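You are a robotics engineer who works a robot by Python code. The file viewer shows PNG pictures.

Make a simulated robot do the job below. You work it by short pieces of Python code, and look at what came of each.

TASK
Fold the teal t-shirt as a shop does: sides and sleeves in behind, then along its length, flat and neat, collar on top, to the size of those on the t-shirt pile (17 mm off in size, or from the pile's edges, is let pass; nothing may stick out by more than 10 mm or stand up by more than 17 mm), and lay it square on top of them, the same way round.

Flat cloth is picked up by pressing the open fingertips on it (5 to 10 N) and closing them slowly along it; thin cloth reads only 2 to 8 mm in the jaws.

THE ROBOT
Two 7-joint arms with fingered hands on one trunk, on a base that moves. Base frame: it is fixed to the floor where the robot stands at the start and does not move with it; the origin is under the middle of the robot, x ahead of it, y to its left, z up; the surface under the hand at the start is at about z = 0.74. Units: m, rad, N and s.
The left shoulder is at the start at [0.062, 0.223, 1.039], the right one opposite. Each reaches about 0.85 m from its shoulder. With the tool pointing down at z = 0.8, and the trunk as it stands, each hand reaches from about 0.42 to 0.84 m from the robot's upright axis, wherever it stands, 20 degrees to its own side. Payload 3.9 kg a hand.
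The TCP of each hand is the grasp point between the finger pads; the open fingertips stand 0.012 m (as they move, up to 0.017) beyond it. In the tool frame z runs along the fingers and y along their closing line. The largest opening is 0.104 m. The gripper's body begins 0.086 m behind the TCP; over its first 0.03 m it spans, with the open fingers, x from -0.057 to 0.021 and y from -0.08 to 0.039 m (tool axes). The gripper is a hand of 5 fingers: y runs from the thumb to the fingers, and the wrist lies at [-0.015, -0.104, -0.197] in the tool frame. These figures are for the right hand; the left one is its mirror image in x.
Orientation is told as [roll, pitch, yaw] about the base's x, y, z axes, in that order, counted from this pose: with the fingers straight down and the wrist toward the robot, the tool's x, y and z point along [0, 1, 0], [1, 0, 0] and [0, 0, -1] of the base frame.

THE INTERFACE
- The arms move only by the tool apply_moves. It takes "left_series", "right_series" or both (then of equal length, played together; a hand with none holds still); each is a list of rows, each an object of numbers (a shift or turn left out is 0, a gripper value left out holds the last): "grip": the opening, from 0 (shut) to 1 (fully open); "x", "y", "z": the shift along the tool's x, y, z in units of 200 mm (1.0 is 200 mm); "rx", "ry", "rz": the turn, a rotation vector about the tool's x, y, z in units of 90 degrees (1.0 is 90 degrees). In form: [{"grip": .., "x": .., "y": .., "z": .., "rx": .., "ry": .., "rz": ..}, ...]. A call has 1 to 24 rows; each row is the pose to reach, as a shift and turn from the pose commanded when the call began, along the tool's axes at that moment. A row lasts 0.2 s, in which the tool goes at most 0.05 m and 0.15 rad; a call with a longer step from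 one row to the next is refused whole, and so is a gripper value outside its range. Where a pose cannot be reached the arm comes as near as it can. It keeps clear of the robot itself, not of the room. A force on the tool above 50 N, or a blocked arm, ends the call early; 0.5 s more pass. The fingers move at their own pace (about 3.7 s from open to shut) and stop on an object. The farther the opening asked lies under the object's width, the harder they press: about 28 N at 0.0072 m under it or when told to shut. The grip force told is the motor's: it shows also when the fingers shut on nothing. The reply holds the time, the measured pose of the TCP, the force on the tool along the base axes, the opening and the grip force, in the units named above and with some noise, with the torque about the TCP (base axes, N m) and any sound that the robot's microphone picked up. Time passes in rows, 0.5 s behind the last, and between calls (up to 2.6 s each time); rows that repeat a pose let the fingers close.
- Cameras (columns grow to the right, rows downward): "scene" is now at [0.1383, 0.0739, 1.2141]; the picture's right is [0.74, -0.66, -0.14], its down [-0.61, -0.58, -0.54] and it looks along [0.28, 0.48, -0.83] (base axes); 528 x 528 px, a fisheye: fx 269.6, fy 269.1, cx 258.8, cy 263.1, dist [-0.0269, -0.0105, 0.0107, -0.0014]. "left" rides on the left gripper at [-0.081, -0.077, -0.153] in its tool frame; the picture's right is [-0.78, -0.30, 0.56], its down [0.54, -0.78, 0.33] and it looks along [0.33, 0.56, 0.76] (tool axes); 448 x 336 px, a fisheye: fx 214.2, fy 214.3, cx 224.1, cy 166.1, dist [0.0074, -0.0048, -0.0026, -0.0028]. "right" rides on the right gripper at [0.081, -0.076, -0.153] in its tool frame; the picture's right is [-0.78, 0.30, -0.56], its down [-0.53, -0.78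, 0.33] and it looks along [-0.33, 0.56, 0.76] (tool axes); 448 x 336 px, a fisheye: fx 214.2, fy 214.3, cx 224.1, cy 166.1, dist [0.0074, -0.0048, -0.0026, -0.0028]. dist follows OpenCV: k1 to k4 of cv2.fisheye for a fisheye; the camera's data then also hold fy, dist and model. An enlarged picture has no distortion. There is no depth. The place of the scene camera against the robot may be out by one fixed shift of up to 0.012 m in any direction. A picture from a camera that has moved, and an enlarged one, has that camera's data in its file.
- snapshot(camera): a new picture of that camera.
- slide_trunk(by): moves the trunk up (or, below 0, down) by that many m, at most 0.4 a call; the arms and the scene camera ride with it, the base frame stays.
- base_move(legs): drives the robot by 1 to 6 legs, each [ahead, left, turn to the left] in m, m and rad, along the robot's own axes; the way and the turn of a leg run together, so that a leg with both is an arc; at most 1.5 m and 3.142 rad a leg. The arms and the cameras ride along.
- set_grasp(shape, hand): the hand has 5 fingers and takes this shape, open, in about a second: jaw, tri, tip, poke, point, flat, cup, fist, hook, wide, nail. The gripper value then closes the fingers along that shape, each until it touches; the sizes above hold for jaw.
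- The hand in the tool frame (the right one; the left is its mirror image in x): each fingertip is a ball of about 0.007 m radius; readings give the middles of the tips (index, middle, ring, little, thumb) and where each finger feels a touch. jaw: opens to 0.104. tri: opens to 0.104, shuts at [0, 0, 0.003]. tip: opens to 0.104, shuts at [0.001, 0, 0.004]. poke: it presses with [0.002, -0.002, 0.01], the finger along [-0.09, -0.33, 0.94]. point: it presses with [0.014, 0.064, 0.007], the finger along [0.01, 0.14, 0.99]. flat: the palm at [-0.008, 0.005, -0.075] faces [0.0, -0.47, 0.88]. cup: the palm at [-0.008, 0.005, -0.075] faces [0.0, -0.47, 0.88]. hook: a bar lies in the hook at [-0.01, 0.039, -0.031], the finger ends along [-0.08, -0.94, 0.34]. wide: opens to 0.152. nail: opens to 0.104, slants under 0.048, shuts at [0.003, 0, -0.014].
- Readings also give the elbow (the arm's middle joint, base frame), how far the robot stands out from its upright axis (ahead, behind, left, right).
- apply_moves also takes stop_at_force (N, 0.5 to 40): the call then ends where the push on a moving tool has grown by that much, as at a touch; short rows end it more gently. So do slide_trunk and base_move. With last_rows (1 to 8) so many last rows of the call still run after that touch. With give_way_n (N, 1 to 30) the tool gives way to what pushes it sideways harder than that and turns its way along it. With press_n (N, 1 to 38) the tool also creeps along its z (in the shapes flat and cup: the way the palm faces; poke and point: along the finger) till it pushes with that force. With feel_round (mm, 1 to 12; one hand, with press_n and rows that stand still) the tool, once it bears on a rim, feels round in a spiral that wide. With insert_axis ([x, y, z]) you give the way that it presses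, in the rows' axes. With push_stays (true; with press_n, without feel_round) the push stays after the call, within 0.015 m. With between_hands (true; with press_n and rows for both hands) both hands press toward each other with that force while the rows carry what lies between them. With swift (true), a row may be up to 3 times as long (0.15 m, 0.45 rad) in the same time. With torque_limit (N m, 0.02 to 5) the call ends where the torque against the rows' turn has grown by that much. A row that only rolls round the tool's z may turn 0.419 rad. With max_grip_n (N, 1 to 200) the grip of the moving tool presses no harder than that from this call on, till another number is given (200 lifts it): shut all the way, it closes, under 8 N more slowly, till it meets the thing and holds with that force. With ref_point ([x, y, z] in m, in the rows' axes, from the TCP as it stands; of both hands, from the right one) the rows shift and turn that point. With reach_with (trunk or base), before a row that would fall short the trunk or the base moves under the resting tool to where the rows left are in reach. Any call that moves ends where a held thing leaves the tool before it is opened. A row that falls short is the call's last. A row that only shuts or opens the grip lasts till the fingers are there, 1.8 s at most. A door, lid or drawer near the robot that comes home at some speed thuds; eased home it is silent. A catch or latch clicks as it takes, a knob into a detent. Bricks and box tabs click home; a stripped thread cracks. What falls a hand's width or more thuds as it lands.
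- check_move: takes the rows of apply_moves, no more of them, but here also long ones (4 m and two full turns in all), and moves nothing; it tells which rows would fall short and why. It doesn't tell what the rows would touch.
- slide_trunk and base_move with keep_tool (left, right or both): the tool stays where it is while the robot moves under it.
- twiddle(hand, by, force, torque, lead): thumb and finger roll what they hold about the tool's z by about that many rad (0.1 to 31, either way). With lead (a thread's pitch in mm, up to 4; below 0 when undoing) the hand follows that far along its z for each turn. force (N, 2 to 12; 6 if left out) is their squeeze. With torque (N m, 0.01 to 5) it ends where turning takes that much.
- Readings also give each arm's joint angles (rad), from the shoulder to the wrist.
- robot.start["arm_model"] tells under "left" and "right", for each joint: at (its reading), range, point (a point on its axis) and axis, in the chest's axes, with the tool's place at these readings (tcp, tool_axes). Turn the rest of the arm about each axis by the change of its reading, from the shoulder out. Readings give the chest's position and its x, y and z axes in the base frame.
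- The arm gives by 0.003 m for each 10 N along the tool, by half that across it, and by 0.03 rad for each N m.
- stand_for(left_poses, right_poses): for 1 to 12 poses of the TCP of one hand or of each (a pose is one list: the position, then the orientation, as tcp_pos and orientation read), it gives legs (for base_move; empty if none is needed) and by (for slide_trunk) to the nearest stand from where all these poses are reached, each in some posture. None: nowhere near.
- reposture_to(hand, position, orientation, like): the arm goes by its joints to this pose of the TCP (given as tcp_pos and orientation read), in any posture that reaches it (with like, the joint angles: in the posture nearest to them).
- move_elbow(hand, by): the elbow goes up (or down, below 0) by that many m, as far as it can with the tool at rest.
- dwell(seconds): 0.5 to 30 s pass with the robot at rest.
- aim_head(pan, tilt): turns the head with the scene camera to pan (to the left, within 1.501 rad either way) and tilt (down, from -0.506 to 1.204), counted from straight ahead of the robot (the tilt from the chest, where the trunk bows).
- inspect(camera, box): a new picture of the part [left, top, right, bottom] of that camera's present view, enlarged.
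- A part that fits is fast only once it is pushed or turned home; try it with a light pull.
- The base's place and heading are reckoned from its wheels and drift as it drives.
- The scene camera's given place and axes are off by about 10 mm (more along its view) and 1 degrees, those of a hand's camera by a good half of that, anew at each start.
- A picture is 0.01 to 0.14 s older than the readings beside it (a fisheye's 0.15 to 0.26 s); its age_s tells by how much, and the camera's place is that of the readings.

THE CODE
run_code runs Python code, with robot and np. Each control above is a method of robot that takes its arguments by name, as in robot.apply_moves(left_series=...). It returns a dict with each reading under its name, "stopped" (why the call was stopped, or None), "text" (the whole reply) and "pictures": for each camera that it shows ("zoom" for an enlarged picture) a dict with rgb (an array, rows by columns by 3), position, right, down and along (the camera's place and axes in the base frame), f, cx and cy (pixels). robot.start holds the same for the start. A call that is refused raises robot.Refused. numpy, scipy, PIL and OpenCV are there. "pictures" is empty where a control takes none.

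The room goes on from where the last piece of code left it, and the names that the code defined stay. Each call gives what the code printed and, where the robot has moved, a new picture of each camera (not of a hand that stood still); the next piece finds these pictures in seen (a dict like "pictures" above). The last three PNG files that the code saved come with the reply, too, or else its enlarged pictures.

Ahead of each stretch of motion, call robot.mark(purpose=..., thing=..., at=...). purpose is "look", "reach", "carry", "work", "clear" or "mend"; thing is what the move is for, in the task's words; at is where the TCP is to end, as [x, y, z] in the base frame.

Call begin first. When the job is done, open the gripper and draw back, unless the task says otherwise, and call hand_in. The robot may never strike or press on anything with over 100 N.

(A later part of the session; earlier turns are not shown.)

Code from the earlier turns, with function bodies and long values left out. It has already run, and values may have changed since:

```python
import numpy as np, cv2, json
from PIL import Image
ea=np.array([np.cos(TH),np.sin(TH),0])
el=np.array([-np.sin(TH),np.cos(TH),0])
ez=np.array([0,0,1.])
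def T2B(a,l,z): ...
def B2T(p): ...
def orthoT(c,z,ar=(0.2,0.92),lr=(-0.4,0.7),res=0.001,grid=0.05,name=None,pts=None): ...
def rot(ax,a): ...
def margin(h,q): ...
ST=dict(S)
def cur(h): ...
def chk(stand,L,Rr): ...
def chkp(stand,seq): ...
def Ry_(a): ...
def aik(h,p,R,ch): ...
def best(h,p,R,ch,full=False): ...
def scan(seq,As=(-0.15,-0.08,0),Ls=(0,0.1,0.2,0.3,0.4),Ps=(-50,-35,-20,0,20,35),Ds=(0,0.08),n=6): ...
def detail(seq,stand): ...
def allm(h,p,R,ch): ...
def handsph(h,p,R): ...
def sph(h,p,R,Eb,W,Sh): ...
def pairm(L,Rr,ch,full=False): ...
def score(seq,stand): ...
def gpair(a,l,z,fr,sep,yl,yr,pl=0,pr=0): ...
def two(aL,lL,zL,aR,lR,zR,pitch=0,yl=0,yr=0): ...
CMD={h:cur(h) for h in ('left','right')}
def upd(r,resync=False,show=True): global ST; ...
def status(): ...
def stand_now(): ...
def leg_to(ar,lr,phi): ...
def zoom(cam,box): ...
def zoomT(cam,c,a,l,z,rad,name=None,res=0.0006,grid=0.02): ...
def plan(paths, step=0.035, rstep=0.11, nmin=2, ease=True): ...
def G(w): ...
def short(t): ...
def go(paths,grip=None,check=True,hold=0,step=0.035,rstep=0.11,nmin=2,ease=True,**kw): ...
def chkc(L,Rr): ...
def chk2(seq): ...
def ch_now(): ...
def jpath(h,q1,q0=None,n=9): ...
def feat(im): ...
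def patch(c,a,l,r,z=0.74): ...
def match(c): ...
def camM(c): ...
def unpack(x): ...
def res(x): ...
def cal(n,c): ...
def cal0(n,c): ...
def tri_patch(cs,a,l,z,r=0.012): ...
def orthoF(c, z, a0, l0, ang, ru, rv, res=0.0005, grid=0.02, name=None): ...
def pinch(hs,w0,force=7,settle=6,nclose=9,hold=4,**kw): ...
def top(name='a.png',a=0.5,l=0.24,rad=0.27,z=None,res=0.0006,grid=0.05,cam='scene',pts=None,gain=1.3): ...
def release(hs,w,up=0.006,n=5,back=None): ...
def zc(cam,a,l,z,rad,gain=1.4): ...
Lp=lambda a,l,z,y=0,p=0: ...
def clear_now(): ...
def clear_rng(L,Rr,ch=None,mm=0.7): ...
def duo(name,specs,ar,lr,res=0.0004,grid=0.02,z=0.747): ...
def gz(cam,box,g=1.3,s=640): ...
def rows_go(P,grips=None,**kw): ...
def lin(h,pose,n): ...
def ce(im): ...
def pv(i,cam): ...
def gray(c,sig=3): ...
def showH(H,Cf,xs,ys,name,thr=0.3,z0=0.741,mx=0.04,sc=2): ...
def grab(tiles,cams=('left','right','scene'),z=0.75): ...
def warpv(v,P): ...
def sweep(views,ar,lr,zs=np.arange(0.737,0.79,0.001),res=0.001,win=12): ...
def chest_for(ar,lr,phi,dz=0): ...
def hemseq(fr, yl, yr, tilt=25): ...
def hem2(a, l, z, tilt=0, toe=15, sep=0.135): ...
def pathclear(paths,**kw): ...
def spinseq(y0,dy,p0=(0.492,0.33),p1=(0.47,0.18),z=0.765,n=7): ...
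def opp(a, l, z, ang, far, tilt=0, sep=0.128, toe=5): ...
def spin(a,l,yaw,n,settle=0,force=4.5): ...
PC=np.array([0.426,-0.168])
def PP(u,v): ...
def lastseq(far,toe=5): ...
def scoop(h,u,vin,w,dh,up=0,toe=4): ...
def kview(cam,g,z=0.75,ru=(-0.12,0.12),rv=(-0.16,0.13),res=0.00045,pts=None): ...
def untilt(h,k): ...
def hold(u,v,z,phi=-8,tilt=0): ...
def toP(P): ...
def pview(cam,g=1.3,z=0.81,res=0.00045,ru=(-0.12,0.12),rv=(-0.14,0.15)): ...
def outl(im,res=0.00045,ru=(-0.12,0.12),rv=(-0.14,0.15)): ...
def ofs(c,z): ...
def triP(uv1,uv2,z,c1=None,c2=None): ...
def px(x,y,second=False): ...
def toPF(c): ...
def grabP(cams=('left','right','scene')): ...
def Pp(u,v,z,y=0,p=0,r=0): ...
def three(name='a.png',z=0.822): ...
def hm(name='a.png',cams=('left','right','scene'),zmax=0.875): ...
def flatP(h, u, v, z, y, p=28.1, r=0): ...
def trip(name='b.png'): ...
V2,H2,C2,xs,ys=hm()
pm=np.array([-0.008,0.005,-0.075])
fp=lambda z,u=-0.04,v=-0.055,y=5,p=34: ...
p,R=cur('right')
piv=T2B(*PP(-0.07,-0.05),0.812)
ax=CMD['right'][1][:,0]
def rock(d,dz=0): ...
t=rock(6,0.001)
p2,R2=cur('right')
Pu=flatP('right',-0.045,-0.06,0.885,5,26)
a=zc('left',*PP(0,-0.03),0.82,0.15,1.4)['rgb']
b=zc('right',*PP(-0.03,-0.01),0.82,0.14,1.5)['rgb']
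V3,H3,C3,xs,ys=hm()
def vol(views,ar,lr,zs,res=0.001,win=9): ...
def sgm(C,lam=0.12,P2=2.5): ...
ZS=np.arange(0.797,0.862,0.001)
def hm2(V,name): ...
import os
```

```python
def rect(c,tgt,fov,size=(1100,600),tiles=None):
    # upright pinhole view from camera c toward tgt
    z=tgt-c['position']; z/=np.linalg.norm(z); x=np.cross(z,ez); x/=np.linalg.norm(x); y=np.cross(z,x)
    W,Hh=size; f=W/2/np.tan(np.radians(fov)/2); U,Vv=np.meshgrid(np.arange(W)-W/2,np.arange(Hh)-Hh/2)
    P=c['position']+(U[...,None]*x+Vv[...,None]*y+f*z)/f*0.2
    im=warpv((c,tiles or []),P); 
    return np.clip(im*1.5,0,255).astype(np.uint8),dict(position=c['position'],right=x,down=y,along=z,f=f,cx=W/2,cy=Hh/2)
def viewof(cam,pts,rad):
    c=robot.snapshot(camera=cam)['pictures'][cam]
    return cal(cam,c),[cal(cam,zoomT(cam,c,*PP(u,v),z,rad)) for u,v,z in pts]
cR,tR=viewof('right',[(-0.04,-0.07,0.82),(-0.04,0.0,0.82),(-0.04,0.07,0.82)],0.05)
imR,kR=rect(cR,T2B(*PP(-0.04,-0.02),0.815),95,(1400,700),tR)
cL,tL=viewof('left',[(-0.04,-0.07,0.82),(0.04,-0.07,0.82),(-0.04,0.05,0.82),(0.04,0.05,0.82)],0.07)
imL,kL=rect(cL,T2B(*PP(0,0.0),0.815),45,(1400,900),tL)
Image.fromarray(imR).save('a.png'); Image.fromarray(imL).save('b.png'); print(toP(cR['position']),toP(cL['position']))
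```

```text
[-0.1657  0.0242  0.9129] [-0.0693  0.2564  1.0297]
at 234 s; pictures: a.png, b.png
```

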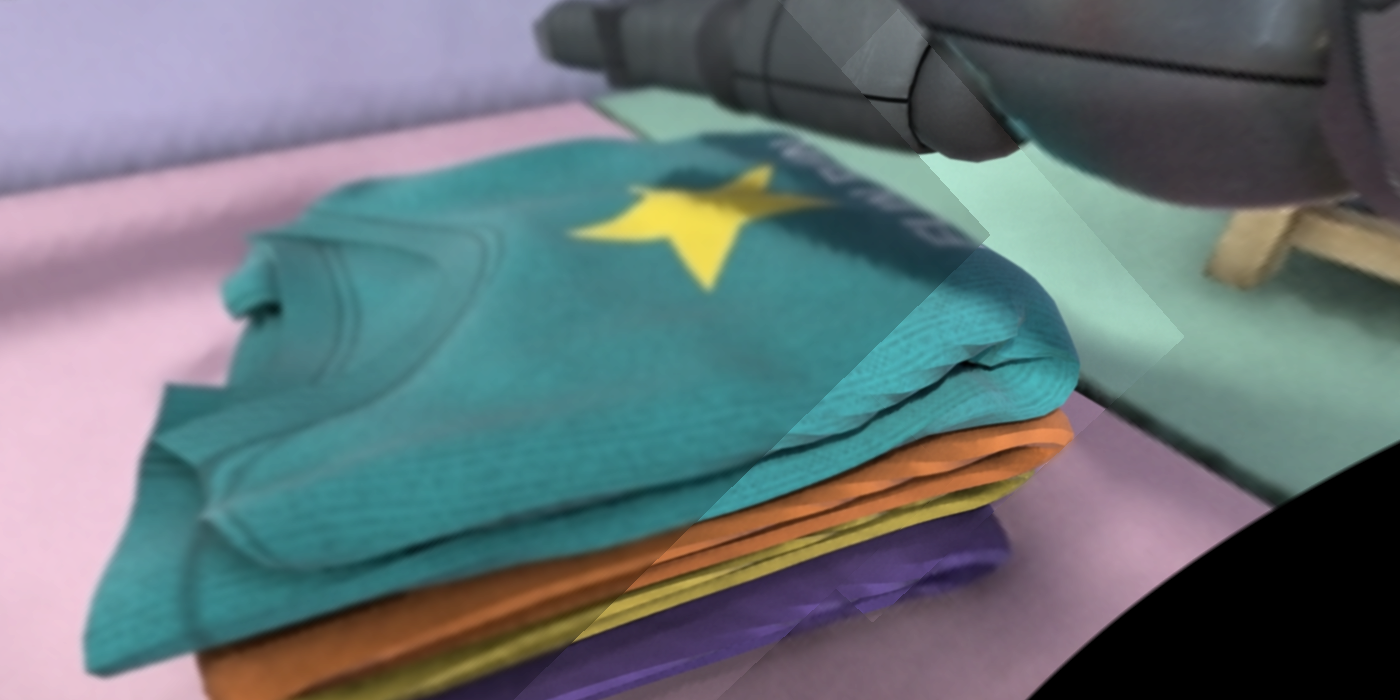

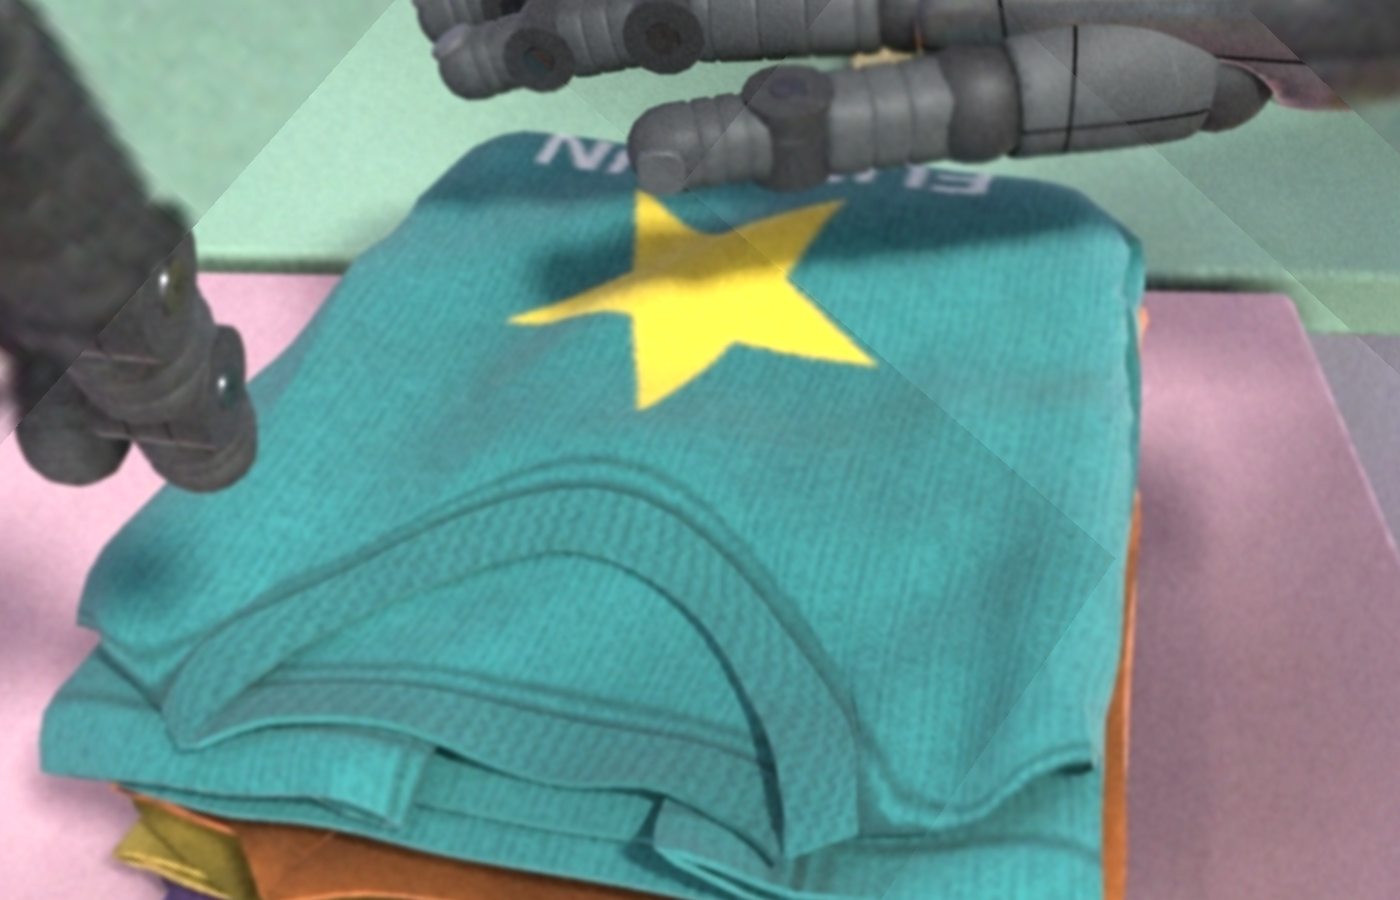

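```python
def rr(k,u,v):
    d=k['right']*(u-k['cx'])+k['down']*(v-k['cy'])+k['along']*k['f']; return k['position'],d/np.linalg.norm(d)
def tri2(rs):
    A=sum(np.eye(3)-np.outer(d,d) for p,d in rs); b=sum((np.eye(3)-np.outer(d,d))@p for p,d in rs); X=np.linalg.solve(A,b)
    return toP(X),[round(float(np.linalg.norm(np.cross(X-p,d))),4) for p,d in rs]
for n,a,b in(('top',(640,410),(568,236)),('near',(877,366),(709,292)),('lownear',(845,200),(835,203)),('lowfar',(637,190),(769,166)),('far',(508,321),(628,189)),('F',(990,194),(945,247)),('collar near',(780,862),(150,442)),('collar far',(183,749),(250,238)),('sh near',(1090,768),(275,567))):
    print(n,*tri2([rr(kL,*a),rr(kR,*b)]))
```

```text
top [0.0113 0.0039 0.8266] [0.0007, 0.0007]
near [-0.0308 -0.0254  0.8251] [0.0009, 0.0009]
lownear [-0.0147 -0.0696  0.8368] [0.001, 0.001]
lowfar [ 0.0345 -0.0717  0.8305] [0.0008, 0.0008]
far [ 0.0494 -0.0238  0.8228] [0.0008, 0.0008]
F [-0.0453 -0.085   0.8347] [0.0013, 0.0013]
collar near [-0.0393  0.0989  0.8202] [0.0, 0.0]
collar far [0.0611 0.0998 0.8182] [0.001, 0.001]
sh near [-0.0827  0.0691  0.8217] [0.0004, 0.0004]
at 234 s; pictures: none, as the robot has not moved
```

```python
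fq=lambda z:flatP('right',-0.094,-0.088,z,10,27,5)
Pq=fq(0.818); TT=[np.array(t) for t in ST['right_fingertips']]
print(np.round([toP(Pq[0]+Pq[1]@t) for t in TT+[pm,np.array([-0.015,-0.104,-0.197]),np.array([0.081,-0.076,-0.153])]],3))
A=allm('right',*Pq,ch_now()); print(A[0].max(), [B2T(e).round(2) for e in A[2][::max(1,len(A[2])//6)]])
print(chkc(None,[fq(0.87),fq(0.85),fq(0.812)]))
cS=cal('scene',robot.snapshot(camera='scene')['pictures']['scene'])
orthoT(cS,0.76,ar=(-0.3,0.6),lr=(-0.95,0.0),res=0.0012,grid=0.1,name='a.png');
```

```text
[[ 0.003 -0.046  0.816]
 [ 0.019 -0.066  0.815]
 [ 0.014 -0.09   0.813]
 [-0.006 -0.116  0.813]
 [-0.048 -0.026  0.821]
 [-0.094 -0.088  0.818]
 [-0.241 -0.132  0.876]
 [-0.218 -0.027  0.857]]
0.37135028520735913 [array([ 0.07, -0.44,  1.09]), array([ 0.02, -0.44,  1.06]), array([-0.02, -0.44,  1.03]), array([-0.06, -0.42,  0.99]), array([-0.09, -0.39,  0.95]), array([-0.12, -0.36,  0.92]), array([-0.13, -0.32,  0.88]), array([-0.14, -0.27,  0.85])]
every row is in reach
at 234 s; pictures: scene, a.png
```

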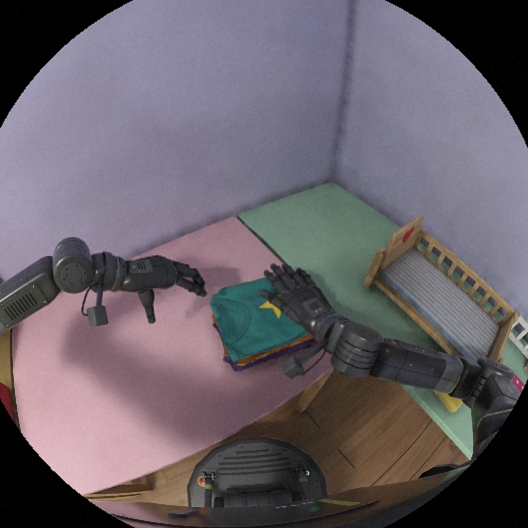

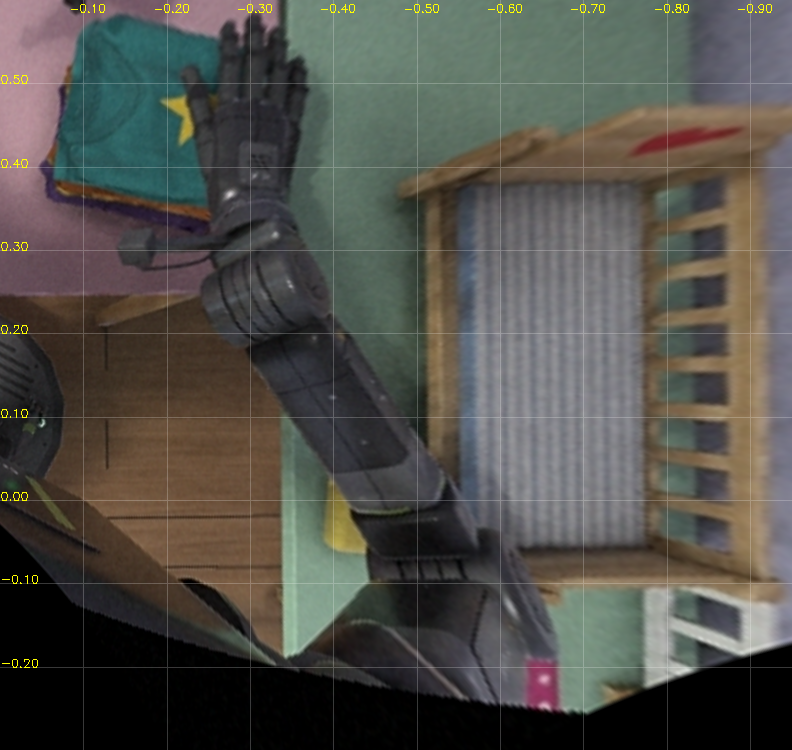

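```python
fq=lambda z:flatP('right',-0.094,-0.084,z,8,27.5,2.5)
robot.mark(purpose='work',thing='teal t-shirt, pat the fold flat',at=fq(0.818)[0].tolist())
r=go({'right':[flatP('right',-0.08,-0.078,0.876,7,27,2),fq(0.85)]},step=0.025)
if r is not None and not r['stopped']:
    r=rows_go({'right':lin('right',fq(0.813),8)},stop_at_force=12)
    p2,R2=cur('right'); print(toP(p2+R2@pm),[toP(p2+R2@np.array(t)) for t in ST['right_fingertips']]); print([x for x in r['text'].split('\n') if 'touch' in x or 'torque' in x])
    a=zc('left',*PP(0,-0.03),0.82,0.15,1.4)['rgb']; b=zc('scene',*PC,0.82,0.17,1.3)['rgb']
    Image.fromarray(np.hstack([cv2.resize(x,(800,800),interpolation=cv2.INTER_CUBIC) for x in (a,b)])).save('b.png')
```

```text
rows 5
t 235.0 stopped None
  left [ 0.4917 -0.0073  0.8902] [  0.  -10.  -92.2] F [0.4, 0.0, -0.5] w 0.0992 g 0.2 q [ 1.34  1.02 -1.39  2.02  1.53 -0.75 -0.2 ] el [0.46 0.43 1.07]
  right [ 0.3465 -0.2207  0.78  ] [  2.4 -27.3  -4.4] F [-0.8, -0.5, -0.7] w 0.096 g 0.0 q [ 0.34  0.99 -0.96  2.24 -0.2  -0.71  1.16] el [-0.1  -0.38  0.94]
t 237.2 stopped None
  left [ 0.4911 -0.0067  0.8904] [  0.  -10.1 -92.2] F [0.5, -0.1, -0.6] w 0.0992 g 0.2 q [ 1.34  1.02 -1.39  2.02  1.53 -0.75 -0.2 ] el [0.46 0.43 1.07]
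  right [ 0.3476 -0.2211  0.7492] [  2.6 -28.4  -4.3] F [-1.1, -0.5, 9.6] w 0.0 g 0.1 q [ 0.26  0.94 -0.93  2.15 -0.32 -0.62  1.2 ] el [-0.1  -0.37  0.93]
[-0.0945 -0.0842  0.8172] [array([ 0.0061, -0.0479,  0.8193]), array([ 0.0202, -0.0681,  0.8185]), array([ 0.0144, -0.0912,  0.8169]), array([-0.0079, -0.1167,  0.8155]), array([-0.0457, -0.0266,  0.8205])]
['left_torque: [-0.04, 0.05, -0.04]', 'right_torque: [0.27, -0.54, 0.03]']
at 238 s; pictures: scene, right, b.png
```

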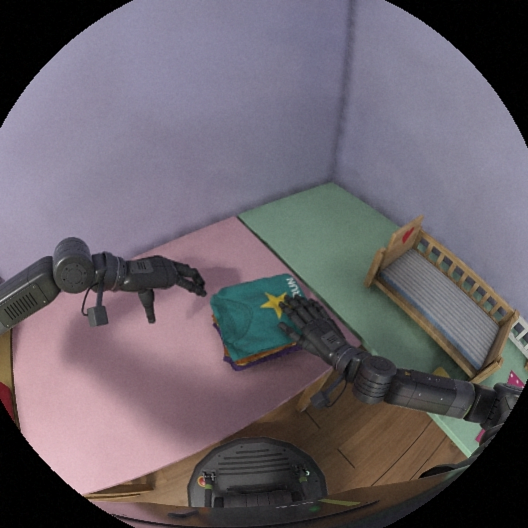

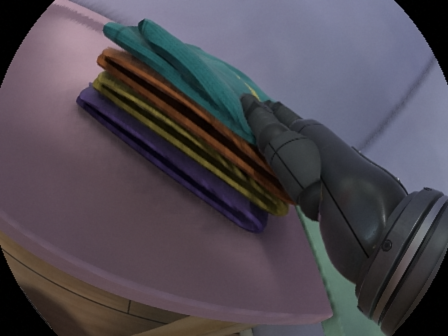

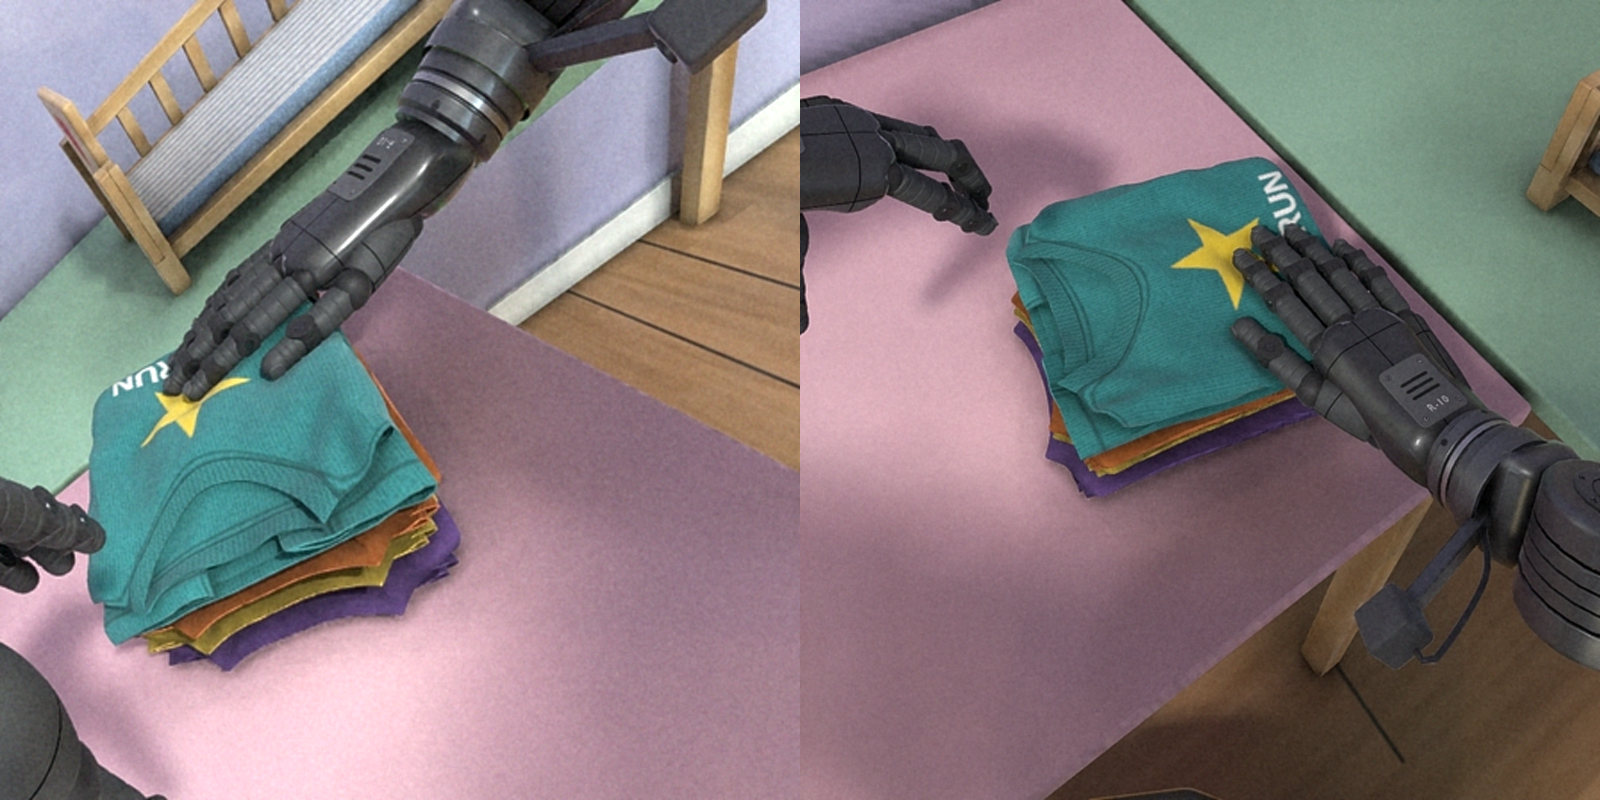

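```python
cR,tR=viewof('right',[(-0.06,0.0,0.80),(-0.06,0.07,0.80)],0.05)
imR,kR=rect(cR,T2B(*PP(-0.06,0.01),0.80),80,(1400,700),tR); Image.fromarray(imR).save('a.png'); print(toP(cR['position']))
Pe=Lp(0.28,-0.29,0.93,35,0)
robot.mark(purpose='clear',thing='teal t-shirt',at=Pe[0].tolist())
r=go({'right':[fq(0.86),flatP('right',-0.11,-0.10,0.91,15,22,1),Pe]},step=0.03)
I5=three('c.png',z=0.818); trip()
```

```text
[-0.2218 -0.0099  0.8453]
rows 12
t 240.9 stopped None
  left [ 0.4918 -0.0076  0.8901] [  0.  -10.  -92.2] F [0.5, 0.0, -0.6] w 0.0992 g 0.0 q [ 1.34  1.02 -1.39  2.02  1.53 -0.75 -0.2 ] el [0.46 0.43 1.07]
  right [ 0.279  -0.2901  0.9237] [-0.1 -0.3 34.7] F [-0.7, 0.1, -0.9] w 0.0 g 0.1 q [ 1.14  1.31 -1.02  2.17  1.68 -1.06 -0.31] el [-0.09 -0.44  1.09]
at 241 s; pictures: scene, right, a.png, c.png, b.png
```

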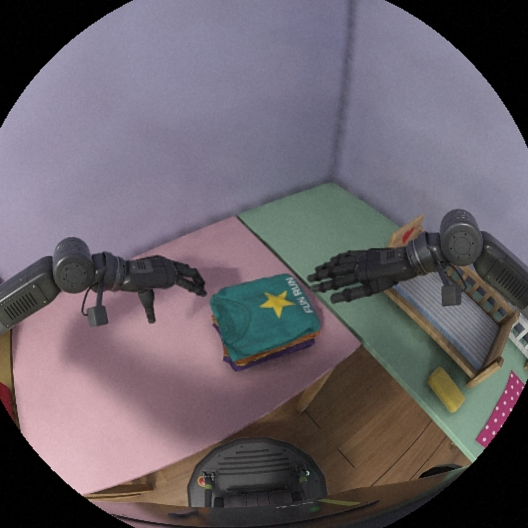

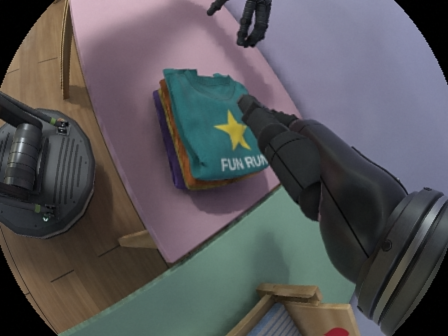

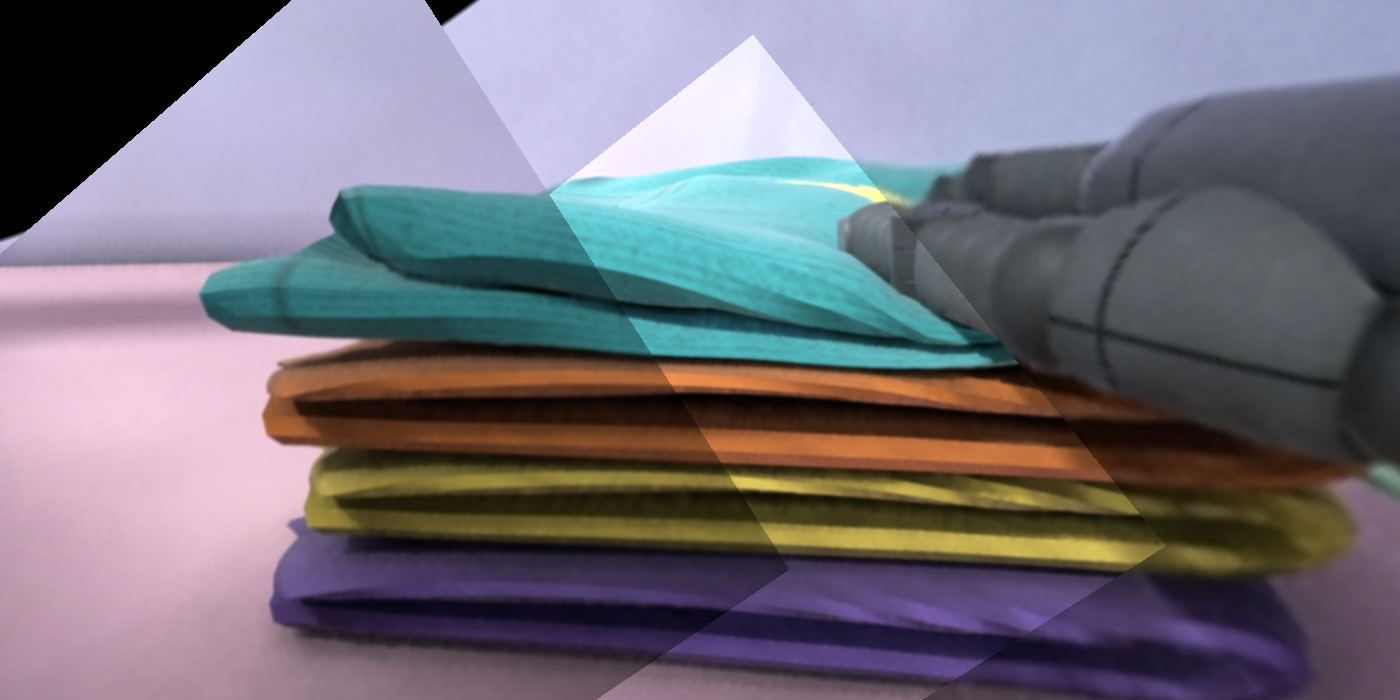

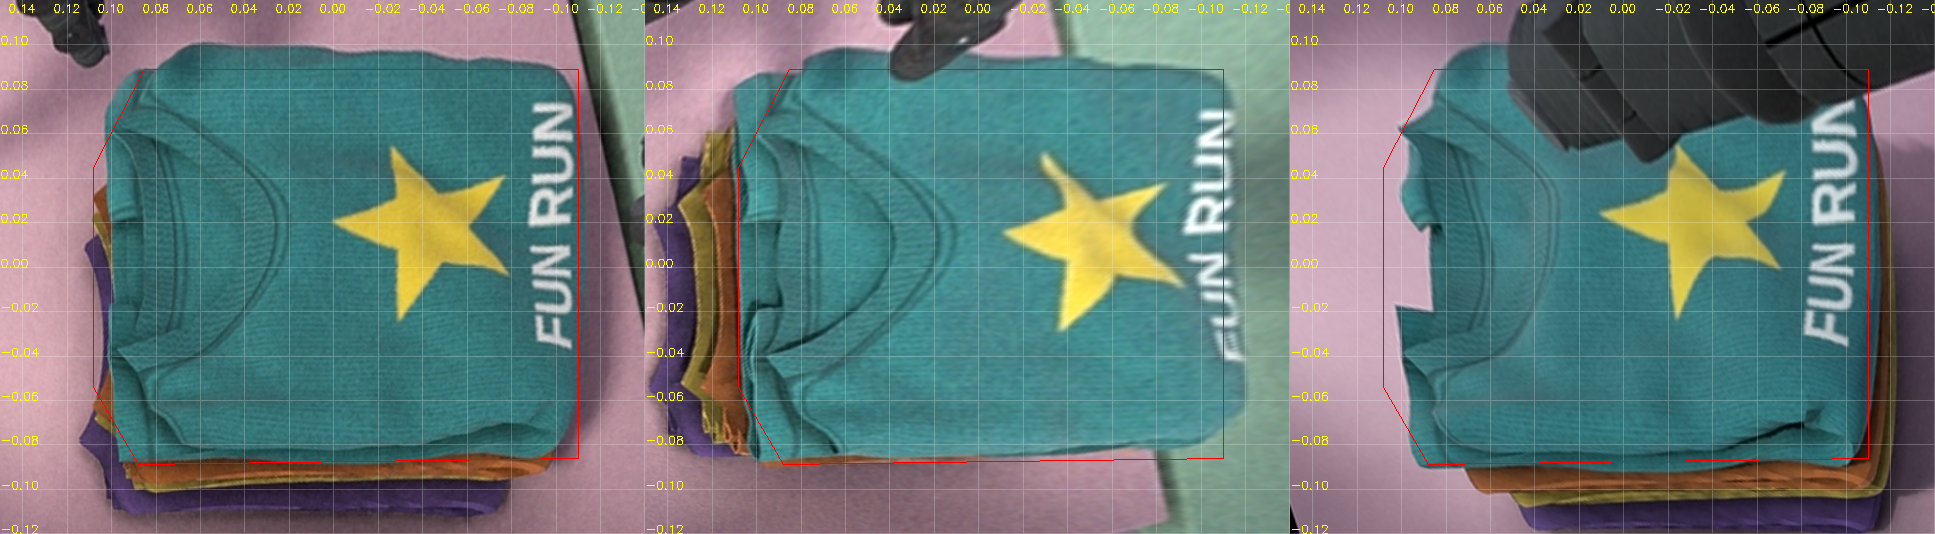

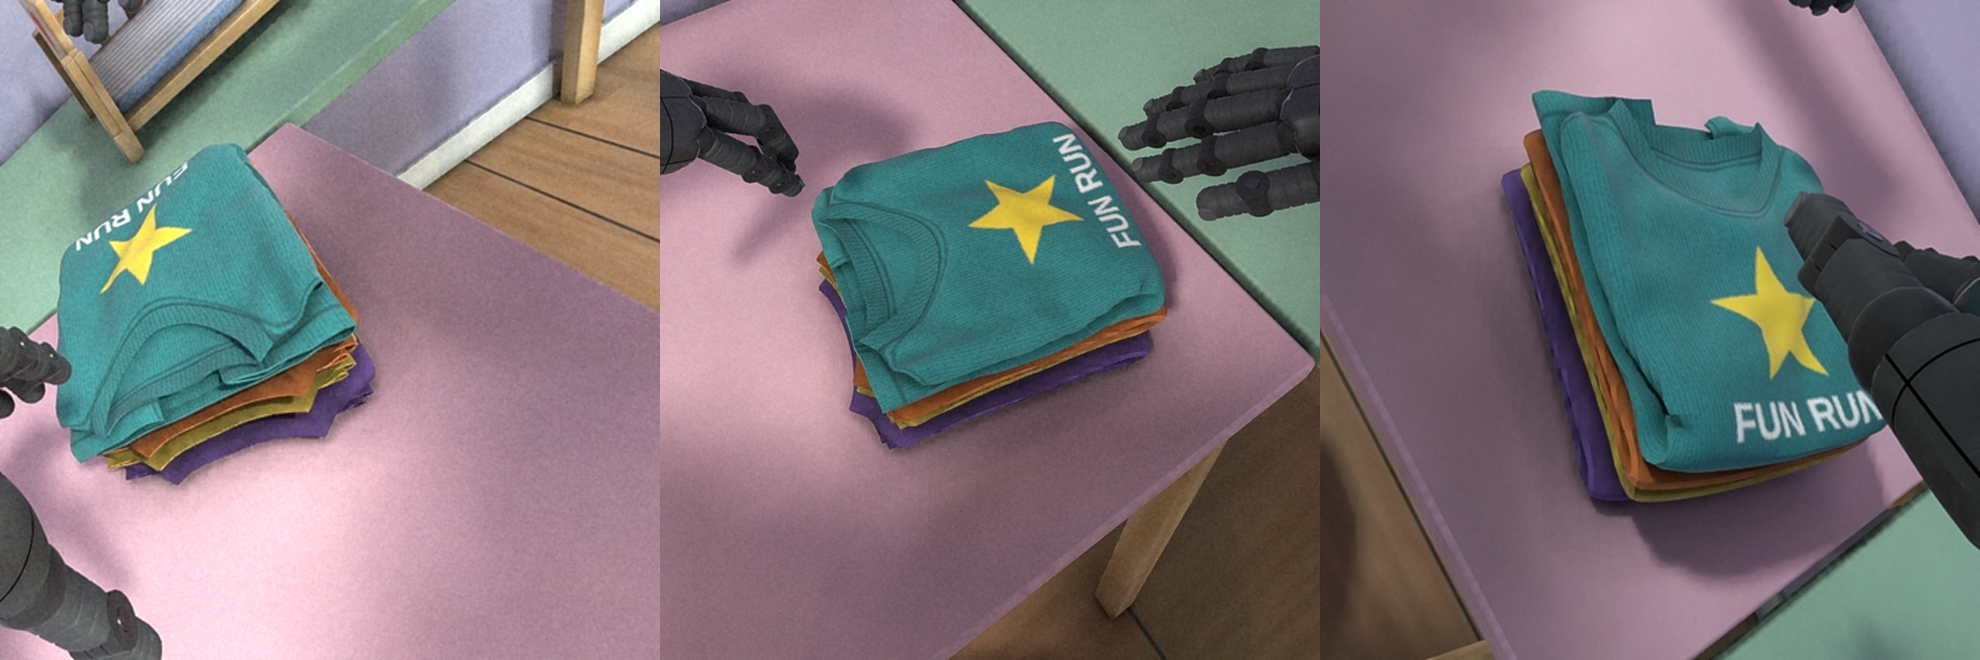

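```python
V5=grabP(('left','right','scene')); H5,c5=hm2(V5,'a.png')
def big(cam,z,res=0.0003,ru=(-0.115,0.115),rv=(-0.13,0.135)):
    return outl(pview(cam,1.35,z=z,res=res,ru=ru,rv=rv),res,ru,rv)
Image.fromarray(np.hstack([big('scene',0.812),big('right',0.812)])).save('b.png')
B5=big('scene',0.82)
```

```text
at 241 s; pictures: a.png, b.png
```

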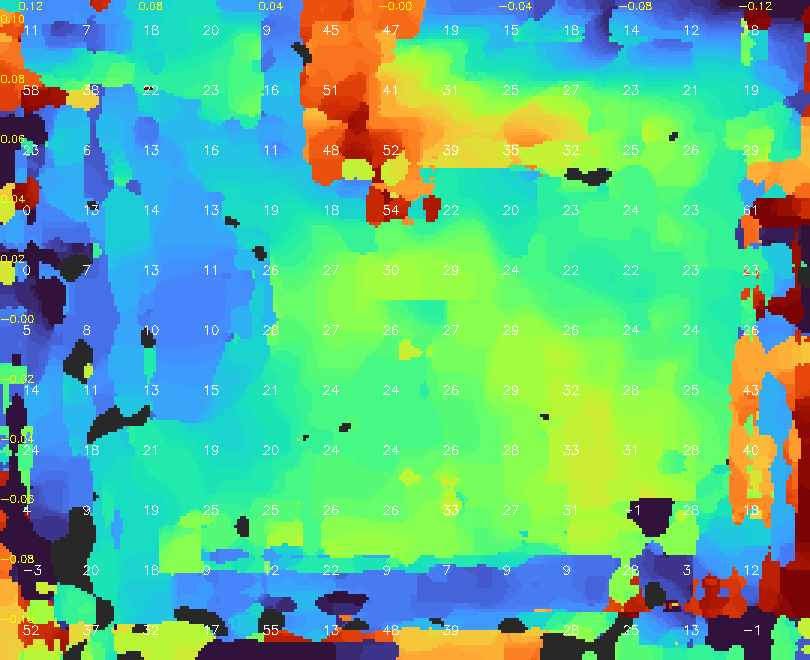

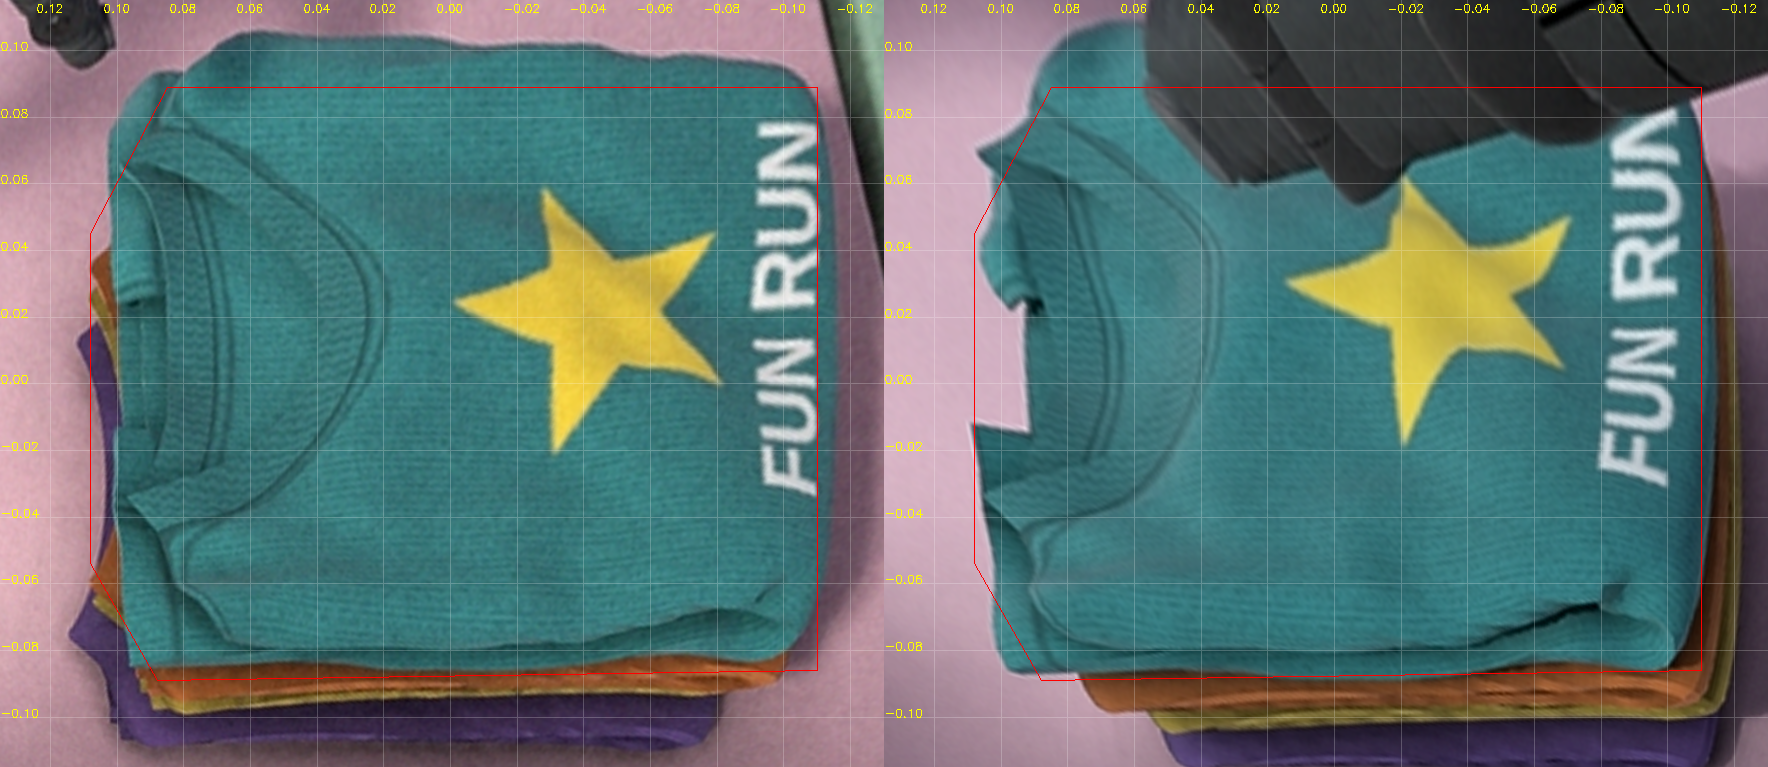

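```python
fs=lambda z,du=0,dv=0:flatP('right',-0.038+du,0.0+dv,z,4,25.5,0)
Ps=fs(0.826); TT=[np.array(t) for t in ST['right_fingertips']]
print(np.round([toP(Ps[0]+Ps[1]@t) for t in TT+[pm,np.array([-0.015,-0.104,-0.197]),np.array([0.081,-0.076,-0.153])]],3), clear_rng(cur('left'),fs(0.826,-0.005,0.025)), clear_rng(cur('left'),fs(0.88)))
t=chkc(None,[flatP('right',-0.07,-0.03,0.91,15,20),fs(0.87),fs(0.82),fs(0.82,-0.006,0.03)]); print(t)
if 'every row' in t:
    robot.mark(purpose='reach',thing='teal t-shirt, smooth the top half',at=Ps[0].tolist())
    r=go({'right':[flatP('right',-0.07,-0.03,0.91,15,20),fs(0.872),fs(0.845)]},step=0.03)
    if r is not None and not r['stopped']:
        r=rows_go({'right':lin('right',fs(0.823),5)},stop_at_force=3)
        p2,R2=cur('right'); print(toP(p2+R2@pm),[toP(p2+R2@np.array(t)) for t in ST['right_fingertips']]); print([x for x in r['text'].split('\n') if 'touch' in x or 'torque' in x])
        def side():
            cR,tR=viewof('right',[(-0.06,0.05,0.81)],0.06); im,k=rect(cR,T2B(*PP(-0.06,0.04),0.81),85,(1000,560),tR)
            for v in np.arange(0.0,0.131,0.01):
                d=T2B(*PP(-0.086,v),0.80)-k['position']; q=(int(k['cx']+k['f']*(d@k['right'])/(d@k['along'])),int(k['cy']+k['f']*(d@k['down'])/(d@k['along'])))
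                cv2.circle(im,q,2,(255,255,255),-1); cv2.putText(im,'%d'%round(v*1000),(q[0]-10,q[1]+16),0,0.4,(255,255,255),1)
            return im
        def duo(): return np.hstack([outl(pview(c,1.3,z=0.818)) for c in('scene','left')])
        S0=side(); D0=duo(); Image.fromarray(S0).save('a.png'); Image.fromarray(D0).save('b.png')
```

```text
[[ 0.063  0.026  0.815]
 [ 0.077  0.006  0.819]
 [ 0.069 -0.017  0.82 ]
 [ 0.045 -0.04   0.822]
 [ 0.017  0.052  0.823]
 [-0.038 -0.     0.826]
 [-0.188 -0.018  0.889]
 [-0.151  0.081  0.862]] m 0.49 0.45 clear 0.102..0.102 m 0.49 0.32 clear 0.100..0.100
every row is in reach
rows 11
t 244.3 stopped None
  left [ 0.4922 -0.0069  0.8899] [  0.  -10.1 -92.2] F [0.3, 0.0, -0.9] w 0.0992 g 0.0 q [ 1.34  1.02 -1.39  2.02  1.53 -0.75 -0.2 ] el [0.46 0.43 1.07]
  right [ 0.4181 -0.1555  0.7758] [  0.  -25.3  -8.3] F [-1.0, -0.2, -0.9] w 0.0 g 0.2 q [ 0.56  0.63 -1.15  2.12 -0.22 -1.06  1.1 ] el [ 0.01 -0.34  0.89]
t 246.0 stopped stopped in row 5 (right hand): the force on the tool changed by as much as was asked; the commanded pose now lies on the row's line, as far along as the tool got
  left [ 0.4921 -0.0069  0.8899] [  0.  -10.1 -92.2] F [0.4, 0.0, -0.9] w 0.0992 g 0.1 q [ 1.34  1.02 -1.39  2.02  1.53 -0.75 -0.2 ] el [0.46 0.43 1.07]
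  right [ 0.4175 -0.1564  0.7589] [ -0.  -25.6  -8.3] F [-0.8, -0.2, -0.2] w 0.096 g 0.0 q [ 0.53  0.63 -1.15  2.08 -0.27 -1.01  1.12] el [ 0.   -0.34  0.88]
[-3.810e-02 -4.000e-04  8.287e-01] [array([0.0647, 0.027 , 0.8209]), array([0.0773, 0.0054, 0.8218]), array([ 0.0688, -0.0175,  0.823 ]), array([ 0.0451, -0.0407,  0.8249]), array([0.0169, 0.0515, 0.8256])]
['left_torque: [-0.08, 0.03, -0.04]', 'right_torque: [0.07, -0.2, 0.03]']
at 246 s; pictures: scene, right, a.png, b.png
```

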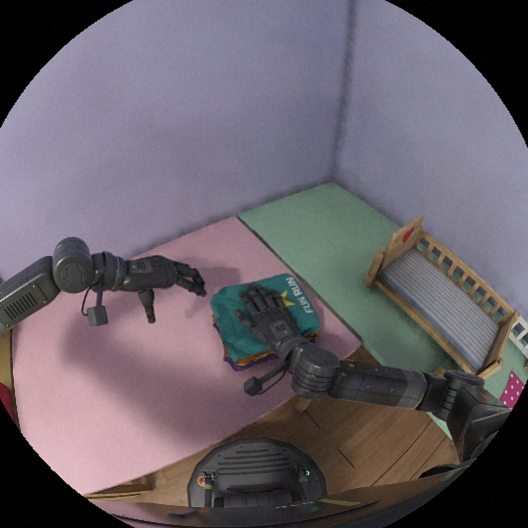

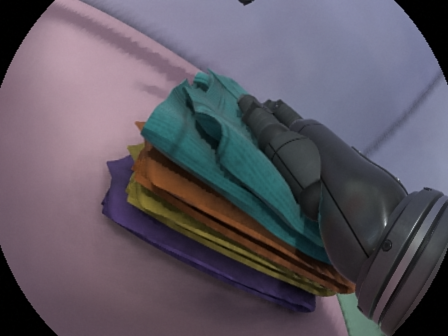

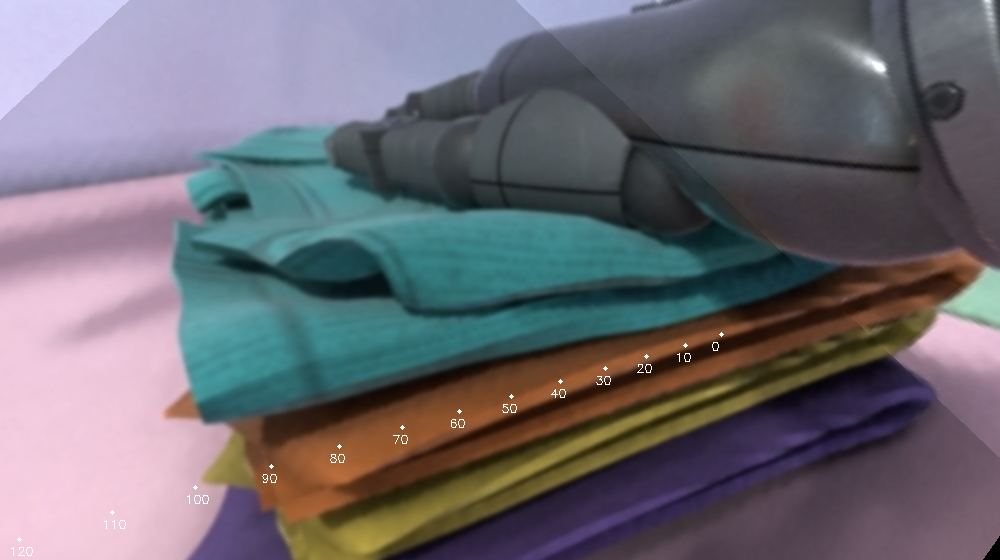

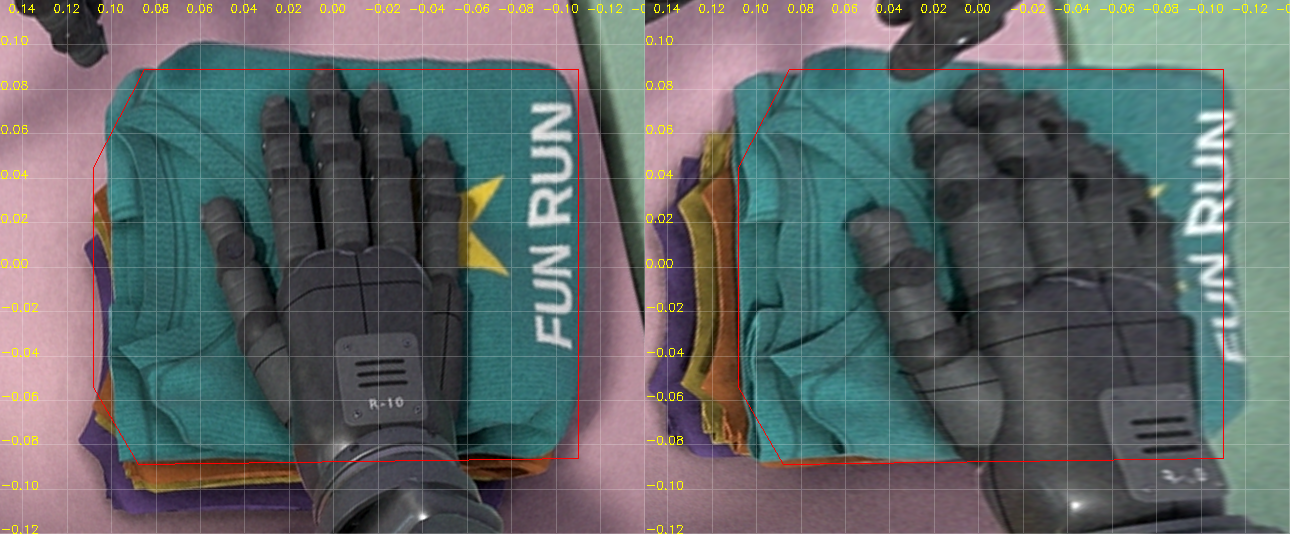

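```python
CMD['right']=(cur('right')[0],fs(0.826)[1])
robot.mark(purpose='work',thing='teal t-shirt, smooth the top half',at=fs(0.8255,-0.005,0.02)[0].tolist())
seq=[fs(0.8265),fs(0.8255)]+[fs(0.8255,-0.003*(i+1)/6,0.012*(i+1)/6) for i in range(6)]
r=rows_go({'right':seq}); print([x for x in r['text'].split('\n') if 'touch' in x or 'torque' in x])
p2,R2=cur('right'); print(toP(p2+R2@pm))
S1=side(); D1=duo(); Image.fromarray(np.vstack([S0,S1])).save('a.png'); Image.fromarray(np.vstack([D0,D1])).save('b.png')
```

```text
t 248.3 stopped None
  left [ 0.4921 -0.007   0.89  ] [  0.  -10.1 -92.2] F [0.3, 0.0, -1.0] w 0.0992 g 0.1 q [ 1.34  1.02 -1.39  2.02  1.53 -0.75 -0.2 ] el [0.46 0.43 1.07]
  right [ 0.4173 -0.1437  0.7561] [  0.1 -25.6  -8.4] F [-0.6, -1.6, 1.3] w 0.0 g 0.0 q [ 0.51  0.59 -1.16  2.07 -0.3  -1.03  1.12] el [ 0.01 -0.33  0.88]
['left_torque: [-0.09, 0.02, -0.03]', 'right_torque: [0.16, -0.2, 0.03]']
[-0.041   0.0119  0.8259]
at 249 s; pictures: scene, right, a.png, b.png
```

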